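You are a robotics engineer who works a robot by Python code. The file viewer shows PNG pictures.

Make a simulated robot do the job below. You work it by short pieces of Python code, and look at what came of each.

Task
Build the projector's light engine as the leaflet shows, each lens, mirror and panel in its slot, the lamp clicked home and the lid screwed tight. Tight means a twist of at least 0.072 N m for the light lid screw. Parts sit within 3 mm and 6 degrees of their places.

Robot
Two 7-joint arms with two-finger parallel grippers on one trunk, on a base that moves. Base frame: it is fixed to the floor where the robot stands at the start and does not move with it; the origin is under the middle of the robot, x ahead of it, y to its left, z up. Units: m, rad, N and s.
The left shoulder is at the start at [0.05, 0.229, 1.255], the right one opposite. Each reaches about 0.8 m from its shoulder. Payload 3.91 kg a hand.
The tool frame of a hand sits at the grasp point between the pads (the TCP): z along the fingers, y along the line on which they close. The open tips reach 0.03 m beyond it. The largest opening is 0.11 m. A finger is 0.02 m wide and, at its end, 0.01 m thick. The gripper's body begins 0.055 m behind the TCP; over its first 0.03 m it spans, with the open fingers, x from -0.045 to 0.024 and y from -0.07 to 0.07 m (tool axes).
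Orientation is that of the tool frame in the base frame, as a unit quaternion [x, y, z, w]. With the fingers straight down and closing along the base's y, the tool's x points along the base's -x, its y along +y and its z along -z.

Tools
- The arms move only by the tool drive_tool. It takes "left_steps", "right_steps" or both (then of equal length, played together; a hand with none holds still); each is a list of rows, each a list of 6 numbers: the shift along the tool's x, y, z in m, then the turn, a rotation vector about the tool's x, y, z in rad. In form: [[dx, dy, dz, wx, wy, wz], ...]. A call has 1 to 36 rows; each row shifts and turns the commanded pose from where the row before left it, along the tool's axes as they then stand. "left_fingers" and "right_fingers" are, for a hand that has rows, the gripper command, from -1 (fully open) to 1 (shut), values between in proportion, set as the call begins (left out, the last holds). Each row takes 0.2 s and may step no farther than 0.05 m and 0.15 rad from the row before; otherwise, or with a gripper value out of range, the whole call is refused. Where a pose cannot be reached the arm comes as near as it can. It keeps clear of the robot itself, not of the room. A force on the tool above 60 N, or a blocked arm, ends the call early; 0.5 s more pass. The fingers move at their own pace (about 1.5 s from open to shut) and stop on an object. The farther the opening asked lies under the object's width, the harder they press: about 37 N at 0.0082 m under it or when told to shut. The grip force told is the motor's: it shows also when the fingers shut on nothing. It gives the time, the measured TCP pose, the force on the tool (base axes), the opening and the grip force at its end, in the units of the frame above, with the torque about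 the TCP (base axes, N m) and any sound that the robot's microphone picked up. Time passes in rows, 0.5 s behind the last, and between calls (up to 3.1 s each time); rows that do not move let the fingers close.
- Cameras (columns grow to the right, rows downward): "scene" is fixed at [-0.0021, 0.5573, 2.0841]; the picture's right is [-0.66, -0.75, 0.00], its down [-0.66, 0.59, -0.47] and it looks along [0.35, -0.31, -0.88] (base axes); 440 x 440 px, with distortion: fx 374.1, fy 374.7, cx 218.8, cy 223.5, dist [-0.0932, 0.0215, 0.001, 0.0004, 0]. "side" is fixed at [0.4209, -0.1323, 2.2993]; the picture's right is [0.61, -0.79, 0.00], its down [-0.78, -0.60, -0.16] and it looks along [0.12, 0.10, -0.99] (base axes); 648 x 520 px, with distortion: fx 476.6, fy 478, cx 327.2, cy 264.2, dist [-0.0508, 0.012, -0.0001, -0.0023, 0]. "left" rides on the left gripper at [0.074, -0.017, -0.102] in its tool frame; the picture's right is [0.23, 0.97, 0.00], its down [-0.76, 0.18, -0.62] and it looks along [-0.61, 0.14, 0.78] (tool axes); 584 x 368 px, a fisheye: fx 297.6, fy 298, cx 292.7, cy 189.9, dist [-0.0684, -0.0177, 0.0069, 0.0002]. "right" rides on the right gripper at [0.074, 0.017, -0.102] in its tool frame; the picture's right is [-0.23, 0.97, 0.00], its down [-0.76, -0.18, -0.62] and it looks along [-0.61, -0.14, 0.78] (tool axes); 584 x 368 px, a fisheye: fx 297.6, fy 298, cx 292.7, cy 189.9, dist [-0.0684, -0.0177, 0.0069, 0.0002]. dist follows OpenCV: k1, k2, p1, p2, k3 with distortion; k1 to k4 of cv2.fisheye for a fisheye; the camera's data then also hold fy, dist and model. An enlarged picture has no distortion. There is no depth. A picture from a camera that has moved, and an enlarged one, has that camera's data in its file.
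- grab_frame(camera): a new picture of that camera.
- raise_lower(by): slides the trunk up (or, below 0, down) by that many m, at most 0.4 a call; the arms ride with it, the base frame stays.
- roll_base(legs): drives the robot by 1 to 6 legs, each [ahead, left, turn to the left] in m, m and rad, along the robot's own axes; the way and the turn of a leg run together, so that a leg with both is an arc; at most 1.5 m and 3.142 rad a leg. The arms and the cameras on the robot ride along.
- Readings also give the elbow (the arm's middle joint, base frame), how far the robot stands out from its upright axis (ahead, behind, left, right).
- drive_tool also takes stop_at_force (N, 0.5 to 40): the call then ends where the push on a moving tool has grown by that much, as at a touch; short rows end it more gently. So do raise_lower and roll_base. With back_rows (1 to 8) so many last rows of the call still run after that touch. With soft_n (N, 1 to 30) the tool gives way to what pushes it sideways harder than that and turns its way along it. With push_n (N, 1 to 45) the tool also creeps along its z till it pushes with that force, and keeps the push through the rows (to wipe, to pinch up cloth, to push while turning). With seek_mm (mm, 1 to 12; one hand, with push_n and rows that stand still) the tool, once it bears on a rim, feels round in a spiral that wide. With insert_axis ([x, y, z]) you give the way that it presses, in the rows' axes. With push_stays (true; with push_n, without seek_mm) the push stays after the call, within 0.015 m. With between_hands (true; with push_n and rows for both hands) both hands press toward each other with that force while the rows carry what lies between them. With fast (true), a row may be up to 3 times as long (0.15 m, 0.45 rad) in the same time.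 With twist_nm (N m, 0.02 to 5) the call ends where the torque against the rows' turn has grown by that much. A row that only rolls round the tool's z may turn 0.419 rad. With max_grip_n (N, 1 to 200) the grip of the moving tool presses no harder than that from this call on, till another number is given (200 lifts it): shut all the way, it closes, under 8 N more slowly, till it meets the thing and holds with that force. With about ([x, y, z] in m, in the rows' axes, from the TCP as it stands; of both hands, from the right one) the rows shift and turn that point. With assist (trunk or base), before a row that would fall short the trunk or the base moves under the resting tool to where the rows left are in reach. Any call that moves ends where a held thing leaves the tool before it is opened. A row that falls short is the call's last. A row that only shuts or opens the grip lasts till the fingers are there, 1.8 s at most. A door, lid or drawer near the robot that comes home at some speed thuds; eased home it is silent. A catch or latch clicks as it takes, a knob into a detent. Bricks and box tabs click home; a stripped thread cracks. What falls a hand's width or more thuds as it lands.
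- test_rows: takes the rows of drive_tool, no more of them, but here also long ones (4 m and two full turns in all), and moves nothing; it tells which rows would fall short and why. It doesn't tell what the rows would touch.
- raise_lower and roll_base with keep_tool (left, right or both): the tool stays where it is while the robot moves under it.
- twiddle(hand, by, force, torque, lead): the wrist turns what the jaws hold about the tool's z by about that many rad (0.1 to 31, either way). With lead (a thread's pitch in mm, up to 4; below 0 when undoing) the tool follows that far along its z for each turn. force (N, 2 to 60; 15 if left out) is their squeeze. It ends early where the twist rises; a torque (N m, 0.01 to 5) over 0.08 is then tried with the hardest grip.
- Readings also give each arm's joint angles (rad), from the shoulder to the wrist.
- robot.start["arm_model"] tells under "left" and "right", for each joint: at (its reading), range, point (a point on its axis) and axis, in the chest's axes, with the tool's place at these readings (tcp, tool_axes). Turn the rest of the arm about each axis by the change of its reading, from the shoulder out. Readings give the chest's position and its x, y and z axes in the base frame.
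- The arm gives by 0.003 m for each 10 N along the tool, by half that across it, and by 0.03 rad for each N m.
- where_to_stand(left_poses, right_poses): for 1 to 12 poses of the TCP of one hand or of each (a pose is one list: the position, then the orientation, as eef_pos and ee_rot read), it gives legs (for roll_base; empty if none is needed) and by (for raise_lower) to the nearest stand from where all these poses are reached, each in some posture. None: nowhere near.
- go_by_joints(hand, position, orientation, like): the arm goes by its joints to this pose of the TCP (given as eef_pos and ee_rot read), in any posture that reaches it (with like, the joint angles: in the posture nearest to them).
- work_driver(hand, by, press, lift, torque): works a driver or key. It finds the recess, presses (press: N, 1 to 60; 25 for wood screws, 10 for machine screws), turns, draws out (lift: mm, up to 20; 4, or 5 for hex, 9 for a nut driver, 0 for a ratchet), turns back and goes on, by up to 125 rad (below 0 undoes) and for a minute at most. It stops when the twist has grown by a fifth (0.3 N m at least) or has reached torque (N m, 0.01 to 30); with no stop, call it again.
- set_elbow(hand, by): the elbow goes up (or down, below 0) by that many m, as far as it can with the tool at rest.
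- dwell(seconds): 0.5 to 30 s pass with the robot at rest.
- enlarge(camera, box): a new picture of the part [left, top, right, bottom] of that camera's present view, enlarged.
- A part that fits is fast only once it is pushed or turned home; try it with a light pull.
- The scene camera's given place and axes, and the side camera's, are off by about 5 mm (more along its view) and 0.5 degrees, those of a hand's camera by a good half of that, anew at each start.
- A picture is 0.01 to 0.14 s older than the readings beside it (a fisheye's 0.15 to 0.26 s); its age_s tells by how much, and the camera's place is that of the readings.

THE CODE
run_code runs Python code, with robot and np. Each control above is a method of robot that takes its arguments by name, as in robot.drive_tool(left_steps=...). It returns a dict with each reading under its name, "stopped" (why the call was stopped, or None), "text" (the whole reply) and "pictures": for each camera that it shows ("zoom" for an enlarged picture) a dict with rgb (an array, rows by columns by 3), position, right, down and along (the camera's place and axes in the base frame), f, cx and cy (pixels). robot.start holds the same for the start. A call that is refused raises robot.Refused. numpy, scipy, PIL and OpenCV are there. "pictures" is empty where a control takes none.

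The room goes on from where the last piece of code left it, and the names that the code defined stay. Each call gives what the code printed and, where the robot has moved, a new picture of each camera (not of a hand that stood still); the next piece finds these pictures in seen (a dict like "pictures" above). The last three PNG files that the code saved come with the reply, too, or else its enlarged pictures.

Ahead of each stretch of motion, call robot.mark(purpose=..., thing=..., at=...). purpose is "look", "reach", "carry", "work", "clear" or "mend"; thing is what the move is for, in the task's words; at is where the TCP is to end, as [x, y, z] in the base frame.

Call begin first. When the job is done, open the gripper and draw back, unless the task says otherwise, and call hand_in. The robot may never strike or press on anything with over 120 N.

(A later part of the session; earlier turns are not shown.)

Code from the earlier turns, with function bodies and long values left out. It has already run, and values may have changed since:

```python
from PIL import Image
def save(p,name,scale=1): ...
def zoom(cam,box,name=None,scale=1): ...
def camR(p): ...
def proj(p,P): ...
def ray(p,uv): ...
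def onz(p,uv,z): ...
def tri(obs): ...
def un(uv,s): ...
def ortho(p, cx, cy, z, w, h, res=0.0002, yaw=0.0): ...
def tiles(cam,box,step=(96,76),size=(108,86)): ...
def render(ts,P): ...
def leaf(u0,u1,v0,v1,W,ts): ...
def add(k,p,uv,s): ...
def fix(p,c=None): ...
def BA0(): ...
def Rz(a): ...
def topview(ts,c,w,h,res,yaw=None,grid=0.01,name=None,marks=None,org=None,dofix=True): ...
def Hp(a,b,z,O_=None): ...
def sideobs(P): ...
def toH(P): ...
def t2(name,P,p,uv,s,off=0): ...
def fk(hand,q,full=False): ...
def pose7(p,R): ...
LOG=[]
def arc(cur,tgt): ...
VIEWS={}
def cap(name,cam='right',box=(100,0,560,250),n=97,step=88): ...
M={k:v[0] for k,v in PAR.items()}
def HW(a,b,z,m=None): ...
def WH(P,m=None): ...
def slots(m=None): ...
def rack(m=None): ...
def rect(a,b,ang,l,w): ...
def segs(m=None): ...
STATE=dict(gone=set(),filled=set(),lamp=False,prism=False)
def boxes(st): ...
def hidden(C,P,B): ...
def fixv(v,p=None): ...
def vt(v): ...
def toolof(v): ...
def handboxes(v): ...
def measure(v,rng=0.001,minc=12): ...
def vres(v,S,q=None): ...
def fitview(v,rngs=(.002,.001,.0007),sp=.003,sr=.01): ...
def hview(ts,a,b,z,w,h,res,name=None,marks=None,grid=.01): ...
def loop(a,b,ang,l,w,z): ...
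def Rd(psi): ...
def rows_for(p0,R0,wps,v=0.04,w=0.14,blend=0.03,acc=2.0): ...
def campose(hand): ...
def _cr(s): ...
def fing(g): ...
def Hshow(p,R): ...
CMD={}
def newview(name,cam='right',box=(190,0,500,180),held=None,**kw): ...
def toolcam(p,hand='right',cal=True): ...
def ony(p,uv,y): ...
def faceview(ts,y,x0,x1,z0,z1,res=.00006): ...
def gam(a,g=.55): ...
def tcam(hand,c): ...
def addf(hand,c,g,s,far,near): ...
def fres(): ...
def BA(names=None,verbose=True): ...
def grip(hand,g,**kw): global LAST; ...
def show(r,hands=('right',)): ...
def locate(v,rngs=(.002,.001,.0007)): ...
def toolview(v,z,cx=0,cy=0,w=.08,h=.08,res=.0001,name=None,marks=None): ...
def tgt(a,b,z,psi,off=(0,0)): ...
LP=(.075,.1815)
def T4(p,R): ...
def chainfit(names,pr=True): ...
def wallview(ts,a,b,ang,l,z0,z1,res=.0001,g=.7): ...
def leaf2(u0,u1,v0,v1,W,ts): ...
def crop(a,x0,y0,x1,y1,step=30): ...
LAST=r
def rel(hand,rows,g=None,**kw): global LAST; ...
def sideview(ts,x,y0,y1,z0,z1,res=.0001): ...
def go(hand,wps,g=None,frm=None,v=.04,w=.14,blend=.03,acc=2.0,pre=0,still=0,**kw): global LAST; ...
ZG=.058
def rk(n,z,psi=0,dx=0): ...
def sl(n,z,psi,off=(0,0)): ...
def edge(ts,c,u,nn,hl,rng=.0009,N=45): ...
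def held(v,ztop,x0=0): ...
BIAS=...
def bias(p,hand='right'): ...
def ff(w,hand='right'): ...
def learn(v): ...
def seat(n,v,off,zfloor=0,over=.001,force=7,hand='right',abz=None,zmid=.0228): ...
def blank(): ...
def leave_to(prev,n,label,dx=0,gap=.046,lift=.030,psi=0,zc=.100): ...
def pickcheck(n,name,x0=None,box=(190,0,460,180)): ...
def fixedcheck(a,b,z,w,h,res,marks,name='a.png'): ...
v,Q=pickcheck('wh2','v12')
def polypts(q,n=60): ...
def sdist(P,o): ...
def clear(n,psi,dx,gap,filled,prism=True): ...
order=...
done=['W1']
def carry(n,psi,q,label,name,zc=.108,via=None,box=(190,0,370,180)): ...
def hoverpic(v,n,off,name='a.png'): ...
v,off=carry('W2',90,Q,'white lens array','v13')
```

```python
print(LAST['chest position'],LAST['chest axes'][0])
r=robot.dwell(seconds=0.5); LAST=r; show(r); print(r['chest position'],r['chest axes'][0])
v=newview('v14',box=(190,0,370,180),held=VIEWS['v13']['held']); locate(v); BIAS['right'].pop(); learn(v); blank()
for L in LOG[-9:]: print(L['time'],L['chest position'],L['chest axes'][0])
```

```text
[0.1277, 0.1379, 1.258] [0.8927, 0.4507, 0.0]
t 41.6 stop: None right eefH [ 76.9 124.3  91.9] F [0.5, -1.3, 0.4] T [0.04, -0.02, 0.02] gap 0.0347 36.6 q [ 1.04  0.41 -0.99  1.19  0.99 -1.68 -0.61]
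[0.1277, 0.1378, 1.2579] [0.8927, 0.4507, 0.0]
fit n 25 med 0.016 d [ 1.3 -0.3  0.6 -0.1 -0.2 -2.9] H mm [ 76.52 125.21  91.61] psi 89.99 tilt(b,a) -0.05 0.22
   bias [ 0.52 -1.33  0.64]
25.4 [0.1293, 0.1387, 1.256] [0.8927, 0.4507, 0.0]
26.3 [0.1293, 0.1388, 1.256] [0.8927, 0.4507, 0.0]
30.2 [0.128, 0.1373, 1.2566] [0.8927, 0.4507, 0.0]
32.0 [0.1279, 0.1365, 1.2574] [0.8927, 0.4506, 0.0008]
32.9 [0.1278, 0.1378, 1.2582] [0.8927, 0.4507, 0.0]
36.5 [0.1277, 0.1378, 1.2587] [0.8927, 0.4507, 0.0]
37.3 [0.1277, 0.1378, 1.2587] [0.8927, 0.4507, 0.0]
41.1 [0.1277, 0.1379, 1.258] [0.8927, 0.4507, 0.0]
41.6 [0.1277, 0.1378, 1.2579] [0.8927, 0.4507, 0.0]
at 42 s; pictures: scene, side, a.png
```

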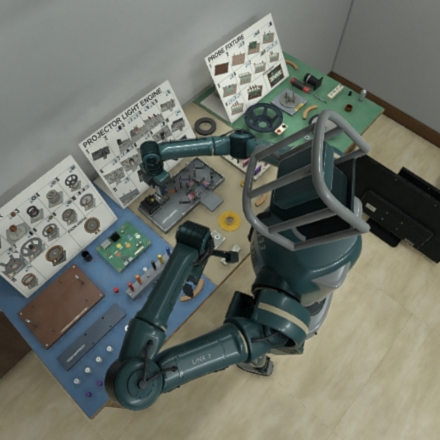

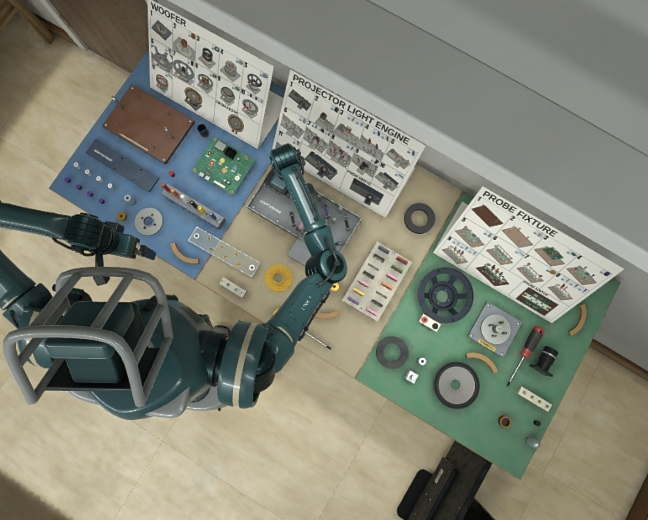

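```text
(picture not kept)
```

```python
def lagz(v):
    dz=.5*((v['r'][v['cam']+'_eef_pos'][2]-toolof(v)[0][2])+(-v['d'][2])); return dz if dz<-.0009 else 0.
def learn(v):
    h=v['cam']; p,_=toolof(v); p=p+[0,0,lagz(v)]; b=(p-CMD[h][0])@Rz(M['yaw']); BIAS[h].append((WH(p),b)); print('   bias',np.round(b*1000,2))
def seat(n,v,off,zfloor=.002,over=.0012,force=7,hand='right',abz=None,zmid=.0245):
    p,R=toolof(v); p=p+[0,0,lagz(v)]; pc,Rc=CMD[hand]; a,b=abz or slots()[n][:2]
    bot=p+R@off; e=HW(a,b,0)-bot; print('   bottom H',np.round(WH(bot)*1000,2),'shift',np.round(e@Rz(M['yaw'])*1000,2))
    h=WH(bot)[2]; lat=np.array([e[0],e[1],0]); assert np.linalg.norm(lat)<.005
    return go(hand,[(pc+lat+[0,0,-max(.001,h-zmid)],Rc),(pc+lat+[0,0,-(h-zfloor)-over],Rc)],v=.005,blend=.001,acc=1,stop_at_force=force)
def seated(n,v0,q,off,name,box=(190,0,370,90)):
    v=newview(name,box=box,held=v0['held']); p,R=locate(v); top=WH(p+R@np.array([q[0],off[1],q[2]])); top[2]+=lagz(v); a,b,_=slots()[n]
    print('   top of slide',np.round(top*1000,2),'slot',round(a*1000,1),round(b*1000,1)); return v,top
def leave_to(prev,n,label,dx=0,gap=.044,psi=0,zc=.103,gap2=.047):
    pc,Rc=CMD['right']; up=pc+[0,0,zc-WH(pc)[2]]
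    robot.mark(purpose='clear',thing=prev,at=up.tolist())
    grip('right',fing(gap))
    t=rk(n,ZG,psi,dx); robot.mark(purpose='reach',thing=label,at=t[0].tolist())
    r=go('right',[(up,Rc),ff(rk(n,zc,psi,dx)),ff(t)],blend=.016,acc=2.5)
    e=(.5*(np.array(r['right_eef_pos'])+campose('right')[0])-t[0])@t[1]; print('   err in tool',np.round(e*1000,1)); return e
r=seat('W2',v,off)
v,top=seated('W2',v,Q,off,'v15')
assert not r['stopped'] and abs(top[2]-.046)<.001
STATE['filled'].add('W2')
e=leave_to('white lens array','yellow','yellow lens',dx=-.001,gap=.045)
assert abs(e[0])<.0025 and abs(e[1])<.002
grip('right',1); v,Q=pickcheck('yellow','v16',box=(102,0,370,180))
v,off=carry('Y',90,Q,'yellow lens','v17'); hoverpic(v,'Y',off)
```

```text
bottom H [ 76.35 126.46  30.94] shift [ -1.35   0.53 -30.94]
t 43.6 stop: None right eefH [ 74.8 125.5  63. ] F [-0.2, -1.0, 3.5] T [-0.06, 0.02, -0.02] gap 0.0347 37.2 q [ 1.    0.4  -1.    1.15  0.97 -1.62 -0.62]
    8 rows; aim H mm [ 74.66 127.07  60.84] psi 90.00
fit n 12 med 0.015 d [ 1.4  1.7  1.   0.6 -0.3 -0.3] H mm [ 74.46 125.77  62.4 ] psi 90.04 tilt(b,a) -0.21 0.29
   top of slide [ 74.3  127.16  45.72] slot 75.0 127.0
t 44.1 stop: None right eefH [ 74.2 124.4  59. ] F [1.0, 0.7, -0.1] T [0.0, 0.02, -0.04] gap 0.0447 0.0 q [ 1.    0.4  -1.    1.15  0.96 -1.62 -0.62]
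t 47.8 stop: None right eefH [ -91.1 -215.7   59.1] F [0.1, -1.0, -0.6] T [0.01, -0.01, 0.01] gap 0.0447 0.1 q [ 0.08  1.7  -0.71  2.05  1.38 -0.95  0.85]
    16 rows; aim H mm [ -90.39 -212.41   58.81] psi 0.00
   err in tool [-0.  -2.1 -0.8]
Traceback (most recent call last):
  File "code51", line 26, in <module>
    assert abs(e[0])<.0025 and abs(e[1])<.002
           ^^^^^^^^^^^^^^^^^^^^^^^^^^^^^^^^^^
AssertionError
at 48 s; pictures: scene, right, side, 267_zoom.png, 268_zoom.png
```

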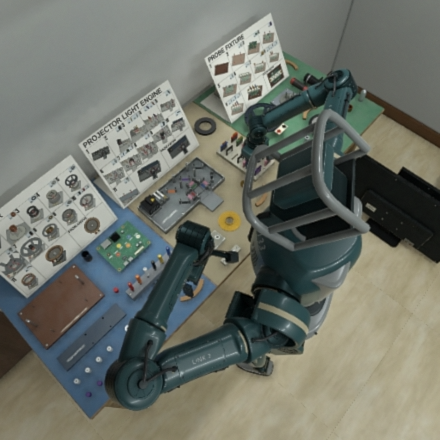

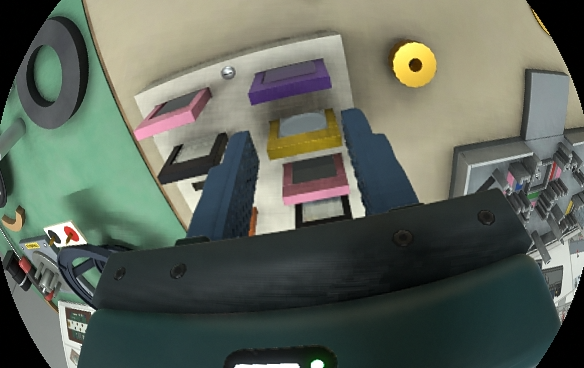

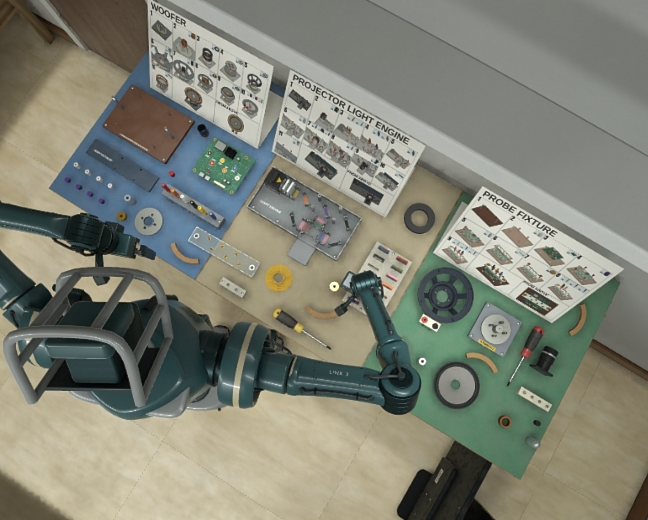

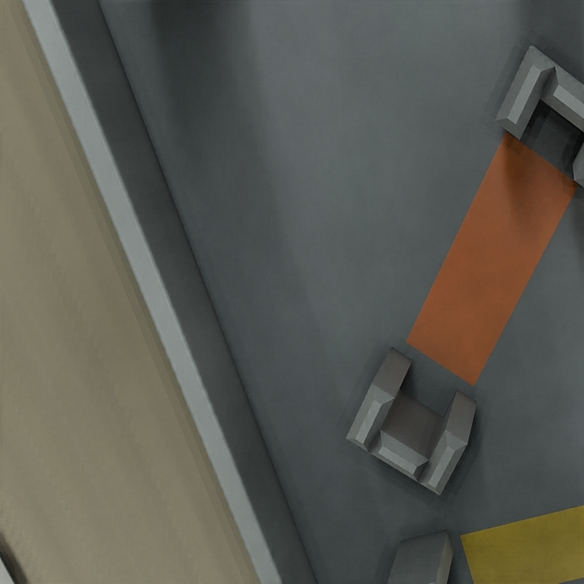

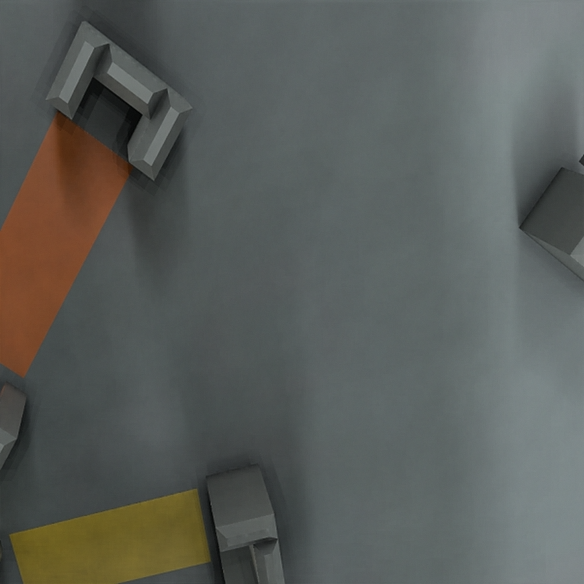

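```python
def take(n,name,dx=0,psi=0,tolx=.002):
    box=(102,0,370,180) if rack()[n][1]>-.245 else (190,0,460,180)
    v=newview('tmp',box=box); p,R=locate(v); del VIEWS['tmp']
    t=rk(n,ZG,psi,dx); e=(p-t[0])@t[1]; c=np.array([-e[0] if abs(e[0])>tolx else 0,-e[1] if abs(e[1])>.0009 else 0,0]); print('   err',np.round(e*1000,2))
    assert abs(e[0])<.004 and abs(e[1])<.004
    if c.any():
        r=rel('right',[list(c)+[0,0,0],[0]*6],g=1); CMD['right']=(CMD['right'][0]+CMD['right'][1]@c,CMD['right'][1])
    else: r=grip('right',1)
    assert .033<r['right_finger_gap']<.0365
    return pickcheck(n,name,box=box)
v,Q=take('yellow','v16',dx=-.001)
v,off=carry('Y',90,Q,'yellow lens','v17'); hoverpic(v,'Y',off)
```

```text
fit n 39 med 0.038 d [ 0.3 -1.2  0.3  2.8  2.5 -0.3] H mm [ -90.25 -216.12   58.73] psi 0.06 tilt(b,a) -0.17 0.12
   err [-0.54 -2.98 -0.73]
t 48.3 stop: None right eefH [ -89.5 -212.5   60.1] F [-0.3, -0.9, -0.7] T [-0.03, 0.02, 0.01] gap 0.0346 37.5 q [ 0.08  1.69 -0.7   2.06  1.37 -0.97  0.86]
fit n 32 med 0.029 d [-0.2  0.  -1.1 -2.2  0.4  1.1] H mm [ -89.96 -211.74   58.17] psi 0.07 tilt(b,a) -0.01 -0.24
   bias [ 0.43 -2.31 -0.64]
   slide top in tool [-0.17 -1.32 18.27]
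   top edges -0.34 100 -0.03 20
t 52.1 stop: None right eefH [ 75.4 110.   91. ] F [0.7, -0.2, -0.6] T [0.0, 0.02, 0.02] gap 0.0346 36.8 q [ 1.    0.44 -0.95  1.23  0.97 -1.69 -0.62]
    18 rows; aim H mm [ 74.83 112.05  90.29] psi 90.00
fit n 17 med 0.009 d [ 0.3 -0.4  1.   0.   0.1 -1.3] H mm [ 75.61 110.4   91.85] psi 89.91 tilt(b,a) -0.27 0.01
   bias [ 0.78 -1.65  0.64]
   held: bottom [(np.float64(0.04), 77), (np.float64(-0.03), 79), (np.float64(-0.1), 77)] sides [(np.float64(0.48), 58), (np.float64(0.47), 77)] -> off -0.2 0.48
at 52 s; pictures: scene, right, side, a.png
```

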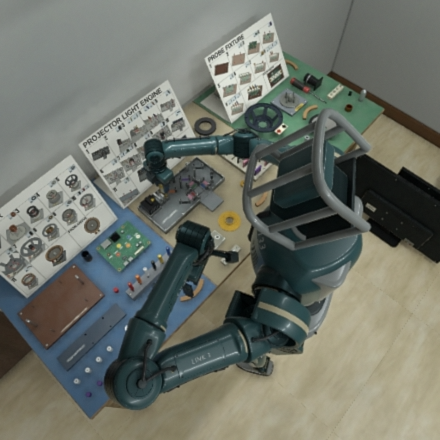

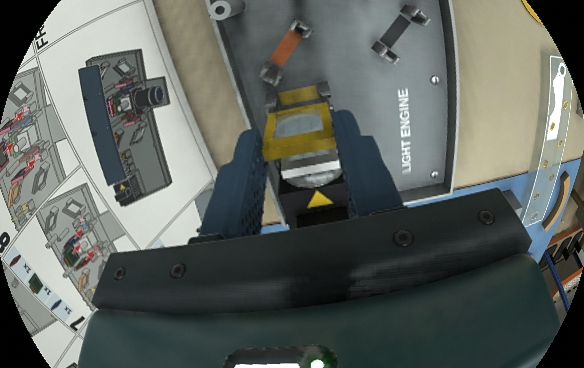

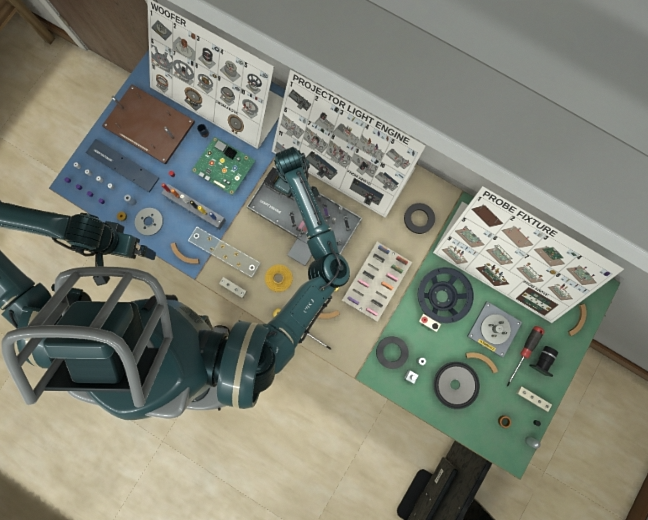

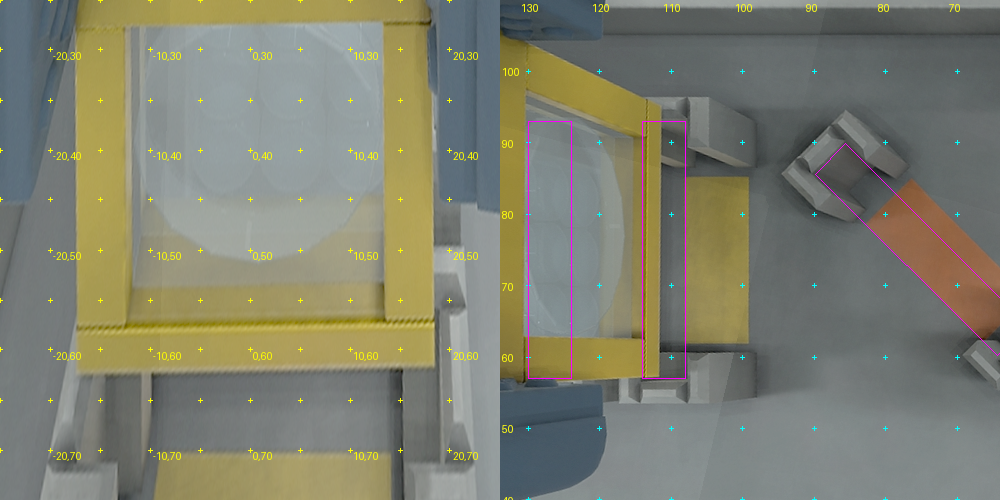

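```python
def finish(n,v,off,q,name):
    r=seat(n,v,off); v,top=seated(n,v,q,off,name)
    assert not r['stopped'] and abs(top[2]-.046)<.0012
    STATE['filled'].add(n); return v
finish('Y',v,off,Q,'v18')
leave_to('yellow lens','orange','orange mirror',dx=-.0005,gap=.046)
v,Q=take('orange','v19',dx=-.0005,tolx=.001)
print(clear('O',-45,Q[0],.042,STATE['filled'],False))
v,off=carry('O',-45,Q,'orange mirror','v20',box=(190,0,460,180)); hoverpic(v,'O',off)
```

```text
bottom H [ 75.42 110.61  28.66] shift [ -0.42   0.39 -28.66]
t 53.8 stop: None right eefH [ 74.1 110.5  63.2] F [-0.3, -1.3, 3.3] T [-0.02, -0.02, 0.05] gap 0.0346 37.0 q [ 0.97  0.43 -0.96  1.2   0.94 -1.64 -0.64]
    7 rows; aim H mm [ 74.41 112.44  62.43] psi 90.00
fit n 7 med 0.015 d [ 0.2  1.  -0.2  0.3 -0.1 -0.1] H mm [ 74.55 110.43  64.58] psi 90.05 tilt(b,a) -0.37 0.05
   top of slide [ 74.19 110.61  46.31] slot 75.0 111.0
t 54.4 stop: None right eefH [ 74.8 109.5  61.5] F [0.3, -0.1, -0.5] T [-0.01, 0.03, 0.02] gap 0.0459 0.0 q [ 0.96  0.43 -0.96  1.2   0.94 -1.63 -0.64]
t 58.1 stop: None right eefH [ -28.3 -278.    56.6] F [-0.4, -0.6, 0.3] T [-0.02, -0.02, 0.05] gap 0.0459 0.2 q [ 0.04  1.63 -0.59  1.73  1.54 -1.02  0.51]
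    16 rows; aim H mm [ -29.77 -276.21   58.99] psi 0.00
   err in tool [-2.5 -0.5  0.5]
fit n 39 med 0.055 d [-0.7 -0.6  0.2  0.6  1.   0.6] H mm [ -28.02 -277.75   58.55] psi 0.16 tilt(b,a) -0.20 0.09
   err [-2.24 -0.65 -0.55]
t 58.7 stop: None right eefH [ -29.5 -278.2   59.1] F [2.4, -0.3, 0.0] T [-0.01, -0.12, 0.0] gap 0.0346 36.9 q [ 0.04  1.64 -0.6   1.74  1.54 -1.    0.51]
fit n 34 med 0.058 d [ 0.5 -0.5  0.3  1.3  1.1 -0.1] H mm [ -29.79 -277.64   58.9 ] psi 0.11 tilt(b,a) -0.37 0.20
   bias [ 2.23 -1.42 -0.1 ]
   slide top in tool [ 0.09  0.47 18.99]
   top edges -0.08 67 -0.31 27
pin1 3.1
t 62.1 stop: None right eefH [72.5 74.4 91.4] F [0.4, -0.2, 0.6] T [-0.01, -0.02, 0.01] gap 0.0346 37.1 q [ 0.92  0.5  -0.82  1.32  0.92 -1.75  1.68]
    16 rows; aim H mm [74.57 76.41 90.71] psi -45.00
fit n 24 med 0.021 d [-0.  -0.4  3.7 -0.4 -0.1 -2.1] H mm [73.81 74.65 94.61] psi -45.14 tilt(b,a) -0.10 0.12
   bias [-0.77 -1.77  0.48]
   held: bottom [(np.float64(0.15), 44), (np.float64(0.14), 54), (np.float64(0.15), 54)] sides [(np.float64(-0.09), 42), (np.float64(0.15), 43)] -> off 0.24 0.03
at 62 s; pictures: scene, right, side, a.png
```

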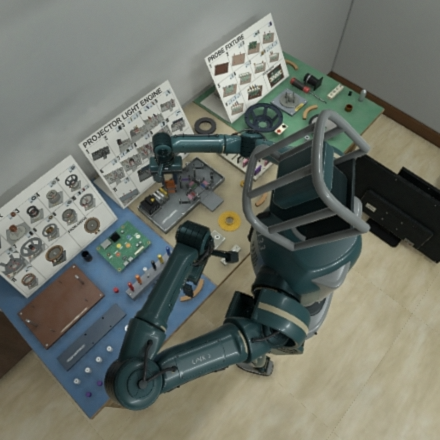

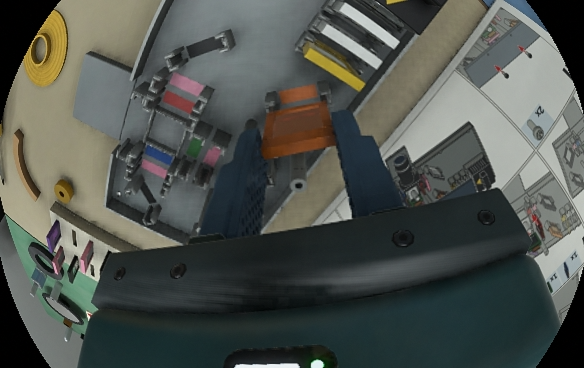

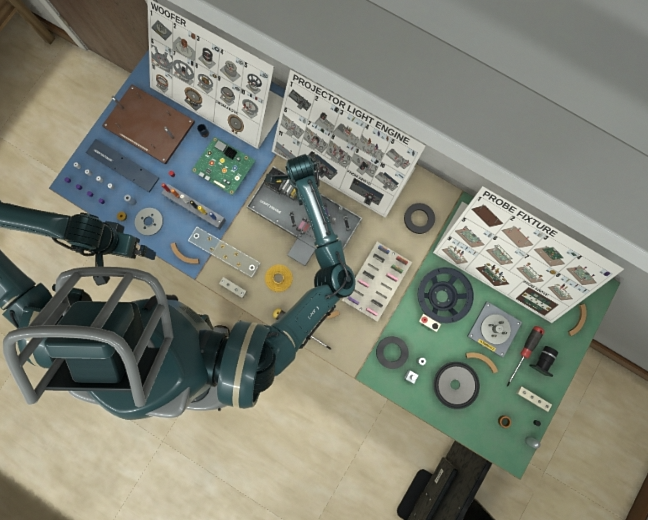

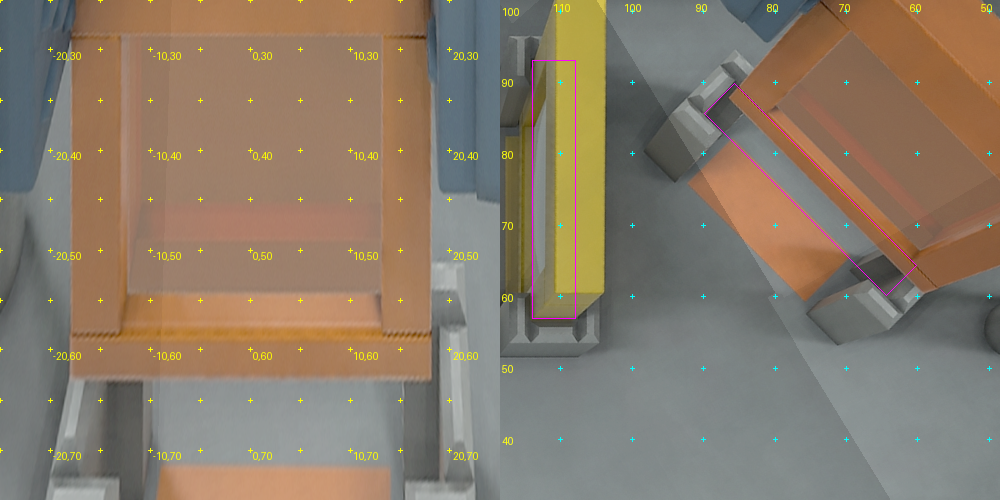

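```python
def carry(n,psi,q,label,name,zc=.108,via=None,box=(190,0,460,180),zh=.072):
    robot.mark(purpose='carry',thing=label,at=sl(n,q[2]+.046,psi,q[:2])[0].tolist())
    p0,R0_=CMD['right']; off=(q[0],0)
    r=go('right',[(p0+[0,0,zc-.040],R0_)]+(via or [])+[ff(sl(n,q[2]+zc,psi,off)),ff(sl(n,q[2]+zh,psi,off))],blend=.022,acc=3,still=2)
    assert not r['stopped'] and r['right_finger_gap']>.033
    v=newview(name,box=box,held=[((q[0],0,q[2]+.022),(.004,.019,.024))]); locate(v); learn(v)
    off=held(v,q[2],q[0]); return v,off
def finish(n,v,off,q,name,box=(190,0,370,90)):
    r=seat(n,v,off); v,top=seated(n,v,q,off,name,box)
    assert not r['stopped'] and abs(top[2]-.046)<.0015
    STATE['filled'].add(n); return v
finish('O',v,off,Q,'v21',box=(102,0,370,180))
leave_to('orange mirror','purple','purple mirror',dx=-.0015,gap=.043)
v,Q=take('purple','v22',dx=-.0015,tolx=.001)
print(clear('P',-45,Q[0],.043,STATE['filled'],False))
v,off=carry('P',-45,Q,'purple mirror','v23'); hoverpic(v,'P',off)
```

```text
bottom H [73.77 74.96 28.2 ] shift [  1.24   0.05 -28.2 ]
t 63.9 stop: None right eefH [75.5 74.9 64.9] F [-1.5, 0.2, 0.7] T [-0.01, 0.1, 0.05] gap 0.0346 37.0 q [ 0.89  0.49 -0.83  1.27  0.9  -1.7   1.66]
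    7 rows; aim H mm [75.81 76.46 63.31] psi -45.00
fit n 34 med 0.02 d [ 0.3  0.5  0.9 -0.1  0.7 -0.2] H mm [75.96 74.58 65.89] psi -44.96 tilt(b,a) 0.10 0.15
   top of slide [75.88 74.71 45.98] slot 75.0 75.0
t 64.5 stop: None right eefH [77.3 75.5 65. ] F [-0.1, 0.2, 0.4] T [0.01, 0.03, 0.0] gap 0.0428 0.1 q [ 0.89  0.49 -0.84  1.27  0.89 -1.69  1.66]
t 67.7 stop: None right eefH [-123.4 -213.1   59. ] F [-0.7, 0.0, 0.0] T [0.01, 0.0, -0.03] gap 0.0428 0.0 q [ 0.16  1.76 -0.87  2.16  1.31 -0.88  0.94]
    14 rows; aim H mm [-121.73 -211.13   58.62] psi 0.00
   err in tool [ 1.6  0.7 -1.3]
fit n 15 med 0.035 d [-0.3  1.4  1.1 -0.5 -1.3  1.6] H mm [-122.5  -210.44   60.79] psi 0.35 tilt(b,a) -0.13 -0.19
   err [ 1.22  2.73 -2.79]
t 68.4 stop: None right eefH [-119.7 -214.3   59.8] F [-1.1, 2.6, 0.8] T [0.15, 0.04, 0.02] gap 0.0349 37.3 q [ 0.16  1.77 -0.87  2.15  1.33 -0.87  0.92]
fit n 16 med 0.059 d [-0.9  0.6 -1.2 -4.9 -0.4  3. ] H mm [-121.02 -214.52   58.82] psi 0.42 tilt(b,a) -0.17 0.01
   bias [-0.51 -0.67  0.2 ]
   slide top in tool [-1.19  1.35 18.92]
   top edges -0.16 173 -0.27 25
pin-1 3.5
t 71.4 stop: None right eefH [74.8 -2.3 91.1] F [0.5, -0.4, -0.4] T [-0.02, -0.02, -0.02] gap 0.0349 36.9 q [ 0.83  0.69 -0.76  1.44  0.98 -1.74  1.6 ]
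    15 rows; aim H mm [74.4   2.43 90.63] psi -45.00
fit n 37 med 0.016 d [-0.6  0.5 -1.2  1.6  0.8 -0. ] H mm [74.99 -1.09 91.31] psi -44.68 tilt(b,a) -0.03 0.10
   bias [ 0.58 -3.52  0.68]
   held: bottom [(np.float64(0.24), 45), (np.float64(0.2), 54), (np.float64(0.1), 53)] sides [(np.float64(0.6), 28), (np.float64(0.43), 44)] -> off -0.99 0.52
at 71 s; pictures: scene, right, side, a.png
```

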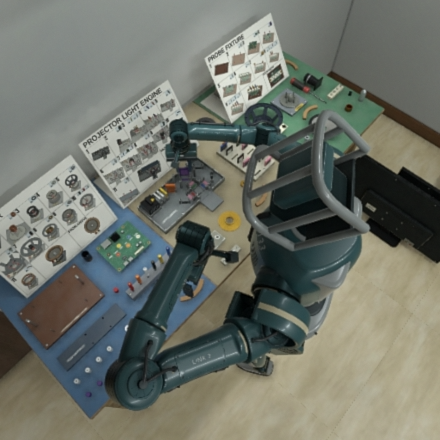

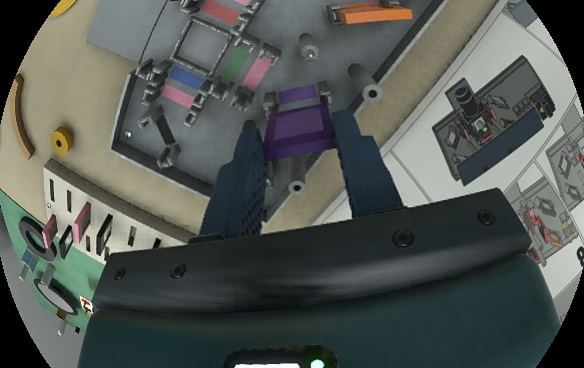

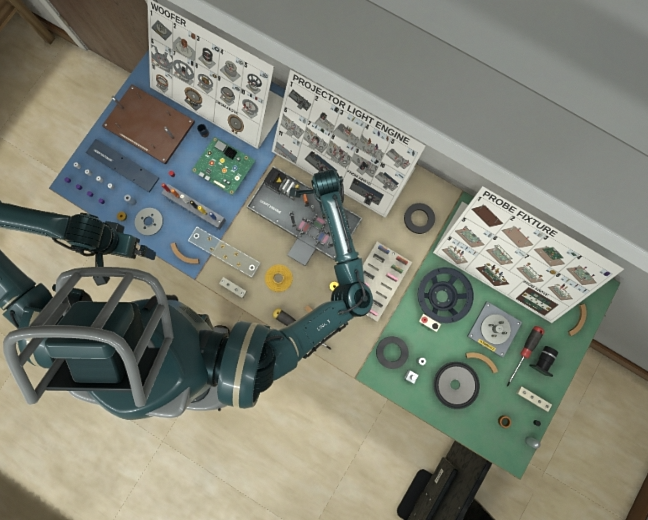

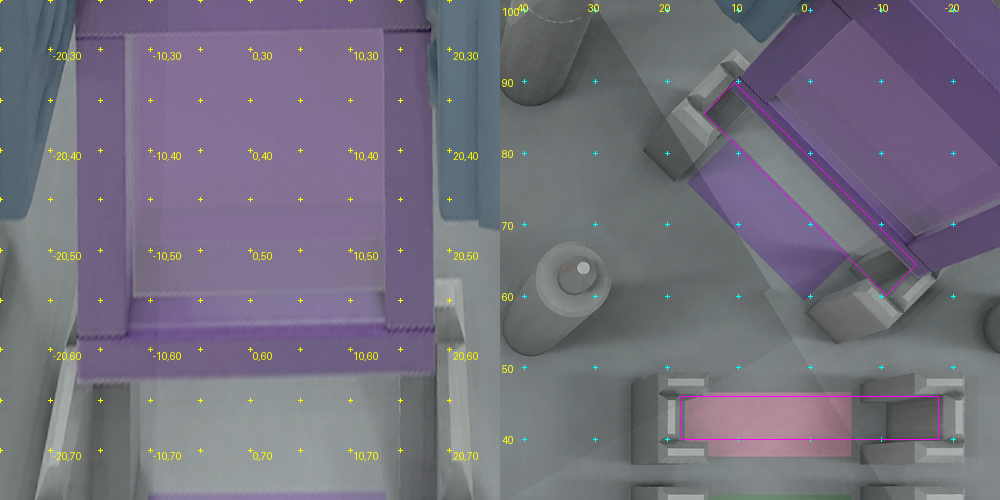

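```python
def leave_to(prev,n,label,dx=0,gap=.046,psi=0,zc=.103,t=None):
    pc,Rc=CMD['right']; up=pc+[0,0,zc-WH(pc)[2]]
    robot.mark(purpose='clear',thing=prev,at=up.tolist())
    t=t or rk(n,ZG,psi,dx); over=(t[0]+[0,0,zc-ZG],t[1])
    if gap>=.046:
        grip('right',fing(gap)); robot.mark(purpose='reach',thing=label,at=t[0].tolist())
        r=go('right',[(up,Rc),ff(over),ff(t)],blend=.016,acc=2.5,still=1)
    else:
        go('right',[(pc+[0,0,.024],Rc)],g=fing(gap),pre=2,v=.014,acc=1); robot.mark(purpose='reach',thing=label,at=t[0].tolist())
        r=go('right',[(up,Rc),ff(over),ff(t)],g=fing(.05),blend=.016,acc=2.5,still=1)
    assert not r['stopped']
def take(n,name,dx=0,psi=0,tolx=.002):
    box=(102,0,370,180) if rack()[n][1]>-.245 else (190,0,460,180)
    v=newview('tmp',box=box); p,R=locate(v); del VIEWS['tmp']
    t=rk(n,ZG,psi,dx); e=(p-t[0])@t[1]; c=.75*np.array([-e[0] if abs(e[0])>tolx else 0,-e[1] if abs(e[1])>.0012 else 0,0]); print('   err',np.round(e*1000,2))
    assert abs(e[0])<.004 and abs(e[1])<.004
    if c.any():
        r=rel('right',[list(c)+[0,0,0],[0]*6],g=1); CMD['right']=(CMD['right'][0]+CMD['right'][1]@c,CMD['right'][1])
    else: r=grip('right',1)
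    assert .033<r['right_finger_gap']<.0365
    return pickcheck(n,name,box=box)
finish('P',v,off,Q,'v24',box=(102,0,370,180))
leave_to('purple mirror','blk2','black mirror',gap=.043)
v,Q=take('blk2','v25')
v,off=carry('M1',-45,Q,'black mirror','v26',box=(102,0,460,180)); hoverpic(v,'M1',off)
```

```text
bottom H [76.09 -1.31 28.39] shift [ -1.08   1.31 -28.39]
t 73.2 stop: None right eefH [73.8  1.9 65.5] F [-1.3, -2.2, 3.4] T [-0.19, 0.1, 0.02] gap 0.0349 37.0 q [ 0.8   0.67 -0.77  1.4   0.96 -1.69  1.59]
    7 rows; aim H mm [73.33  3.74 63.04] psi -45.00
fit n 39 med 0.015 d [-0.8 -0.8 -1.3  3.5 -3.9 -1.6] H mm [73.28  0.88 65.46] psi -44.66 tilt(b,a) -0.17 -0.10
   top of slide [74.54  0.38 46.55] slot 75.0 0
t 75.2 stop: None right eefH [72.4  1.1 87.8] F [-0.8, -0.7, -0.3] T [-0.01, -0.01, -0.01] gap 0.0429 0.0 q [ 0.82  0.69 -0.75  1.44  0.97 -1.74  1.61]
    5 rows; aim H mm [73.33  3.74 87.04] psi -45.00
t 77.8 stop: None right eefH [ -30.9 -213.9   59.3] F [-0.3, 0.8, 0.4] T [-0.03, 0.05, 0.02] gap 0.0497 0.1 q [ 0.22  1.48 -0.64  1.85  1.36 -1.2   0.72]
    12 rows; aim H mm [ -30.39 -211.86   58.16] psi 0.00
fit n 46 med 0.039 d [-0.1 -1.4  3.   0.5  1.7 -0.1] H mm [ -31.13 -213.95   63.1 ] psi -0.15 tilt(b,a) -0.30 0.00
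   err [ 1.32 -0.85 -5.1 ]
t 78.5 stop: None right eefH [ -31.1 -213.8   59.2] F [0.0, 0.4, 0.0] T [0.0, 0.05, 0.0] gap 0.0347 37.3 q [ 0.22  1.48 -0.64  1.85  1.36 -1.2   0.72]
fit n 39 med 0.034 d [-0.4 -0.5 -0.1 -0.1  0.9  1.7] H mm [ -31.42 -212.97   59.88] psi -0.05 tilt(b,a) -0.34 -0.06
   bias [-1.03 -1.12  1.72]
   slide top in tool [-1.5  -0.11 19.99]
   top edges -0.16 172 -0.12 6
t 81.6 stop: None right eefH [-3.1 74.1 93.5] F [0.8, 0.0, -1.0] T [-0.03, 0.0, -0.02] gap 0.0347 36.9 q [ 0.87  0.65 -0.96  1.69  1.04 -1.74  1.95]
    15 rows; aim H mm [-1.05 77.92 91.68] psi -45.00
fit n 8 med 0.015 d [ 0.6  1.5  0.8  0.5 -0.3  0.1] H mm [-2.26 74.34 93.9 ] psi -44.73 tilt(b,a) -0.40 -0.03
   bias [-1.21 -3.58  2.22]
   held: bottom [(np.float64(0.35), 66), (np.float64(0.35), 85), (np.float64(0.31), 88)] sides [(np.float64(0.19), 105), (np.float64(0.15), 75)] -> off -1.14 0.17
at 82 s; pictures: scene, right, side, a.png
```

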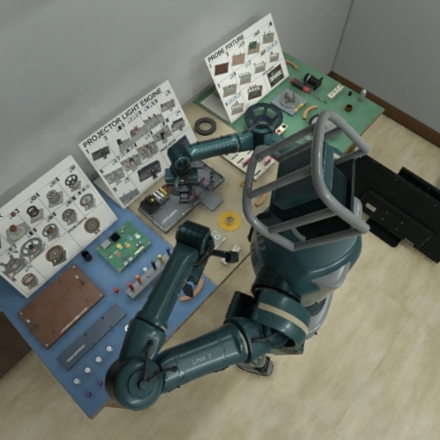

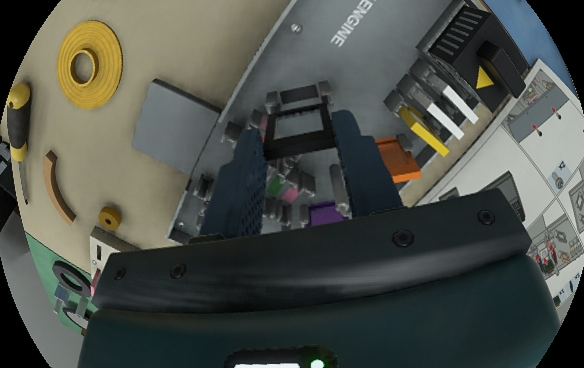

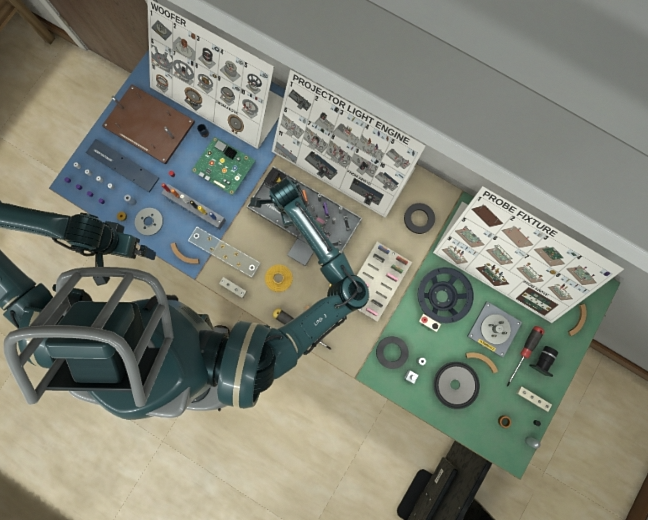

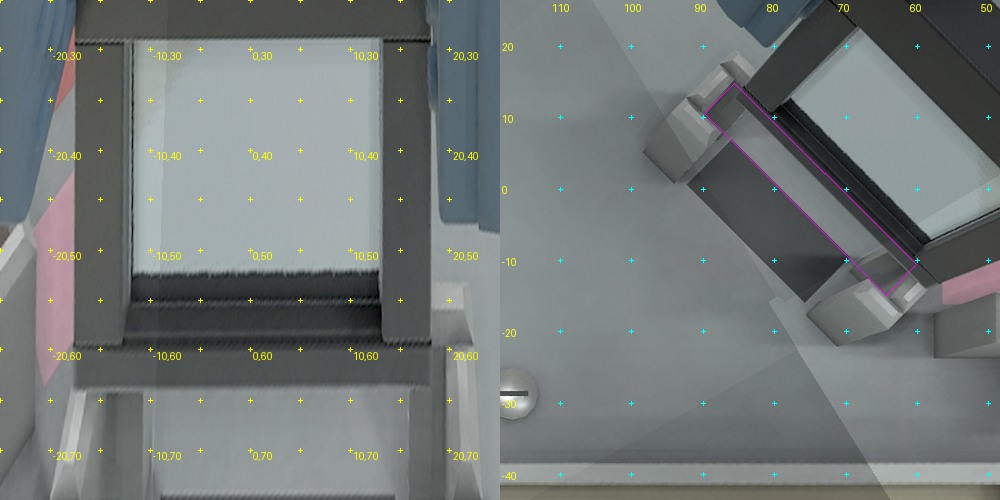

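```python
finish('M1',v,off,Q,'v27',box=(102,0,370,180))
leave_to('black mirror','blk1','black mirror',gap=.048)
v,Q=take('blk1','v28')
print(clear('M2',-45,Q[0],.046,STATE['filled'],False))
v,off=carry('M2',-45,Q,'black mirror','v29',box=(102,0,460,180),zc=.104); hoverpic(v,'M2',off)
```

```text
bottom H [-0.88 73.62 29.93] shift [  0.88   1.39 -29.93]
t 83.4 stop: None right eefH [-1.2 75.5 65.7] F [-3.0, -3.2, 4.9] T [-0.2, 0.16, -0.01] gap 0.0347 36.8 q [ 0.85  0.64 -1.    1.63  1.01 -1.68  1.93]
    7 rows; aim H mm [-0.18 79.31 62.55] psi -45.00
Traceback (most recent call last):
  File "code28", line 13, in locate
    n,e,d=fitview(v,rngs,sp=.002,sr=.003); p,R=toolof(v)
          ~~~~~~~^^^^^^^^^^^^^^^^^^^^^^^^
  File "code19", line 121, in fitview
    s=least_squares(f,v.get('d',np.zeros(6)).copy(),loss='cauchy',f_scale=2,x_scale=.001); v['d']=s.x
  File "code19", line 120, in f
    v['d']=x; return np.r_[vres(v,S)/.0001,x[:3]/sp,x[3:]/sr]
                           ~~~~^^^^^
  File "code19", line 113, in vres
    A=np.array([S[k][0] for k,_,_ in v['obs']])-C; Bb=np.array([S[k][1] for k,_,_ in v['obs']])-C
      ~~~~~~~~~~~~~~~~~~~~~~~~~~~~~~~~~~~~~~~~~^~
ValueError: operands could not be broadcast together with shapes (0,) (3,)
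at 83 s; pictures: scene, right, side, 386_zoom.png, 387_zoom.png, 388_zoom.png
```

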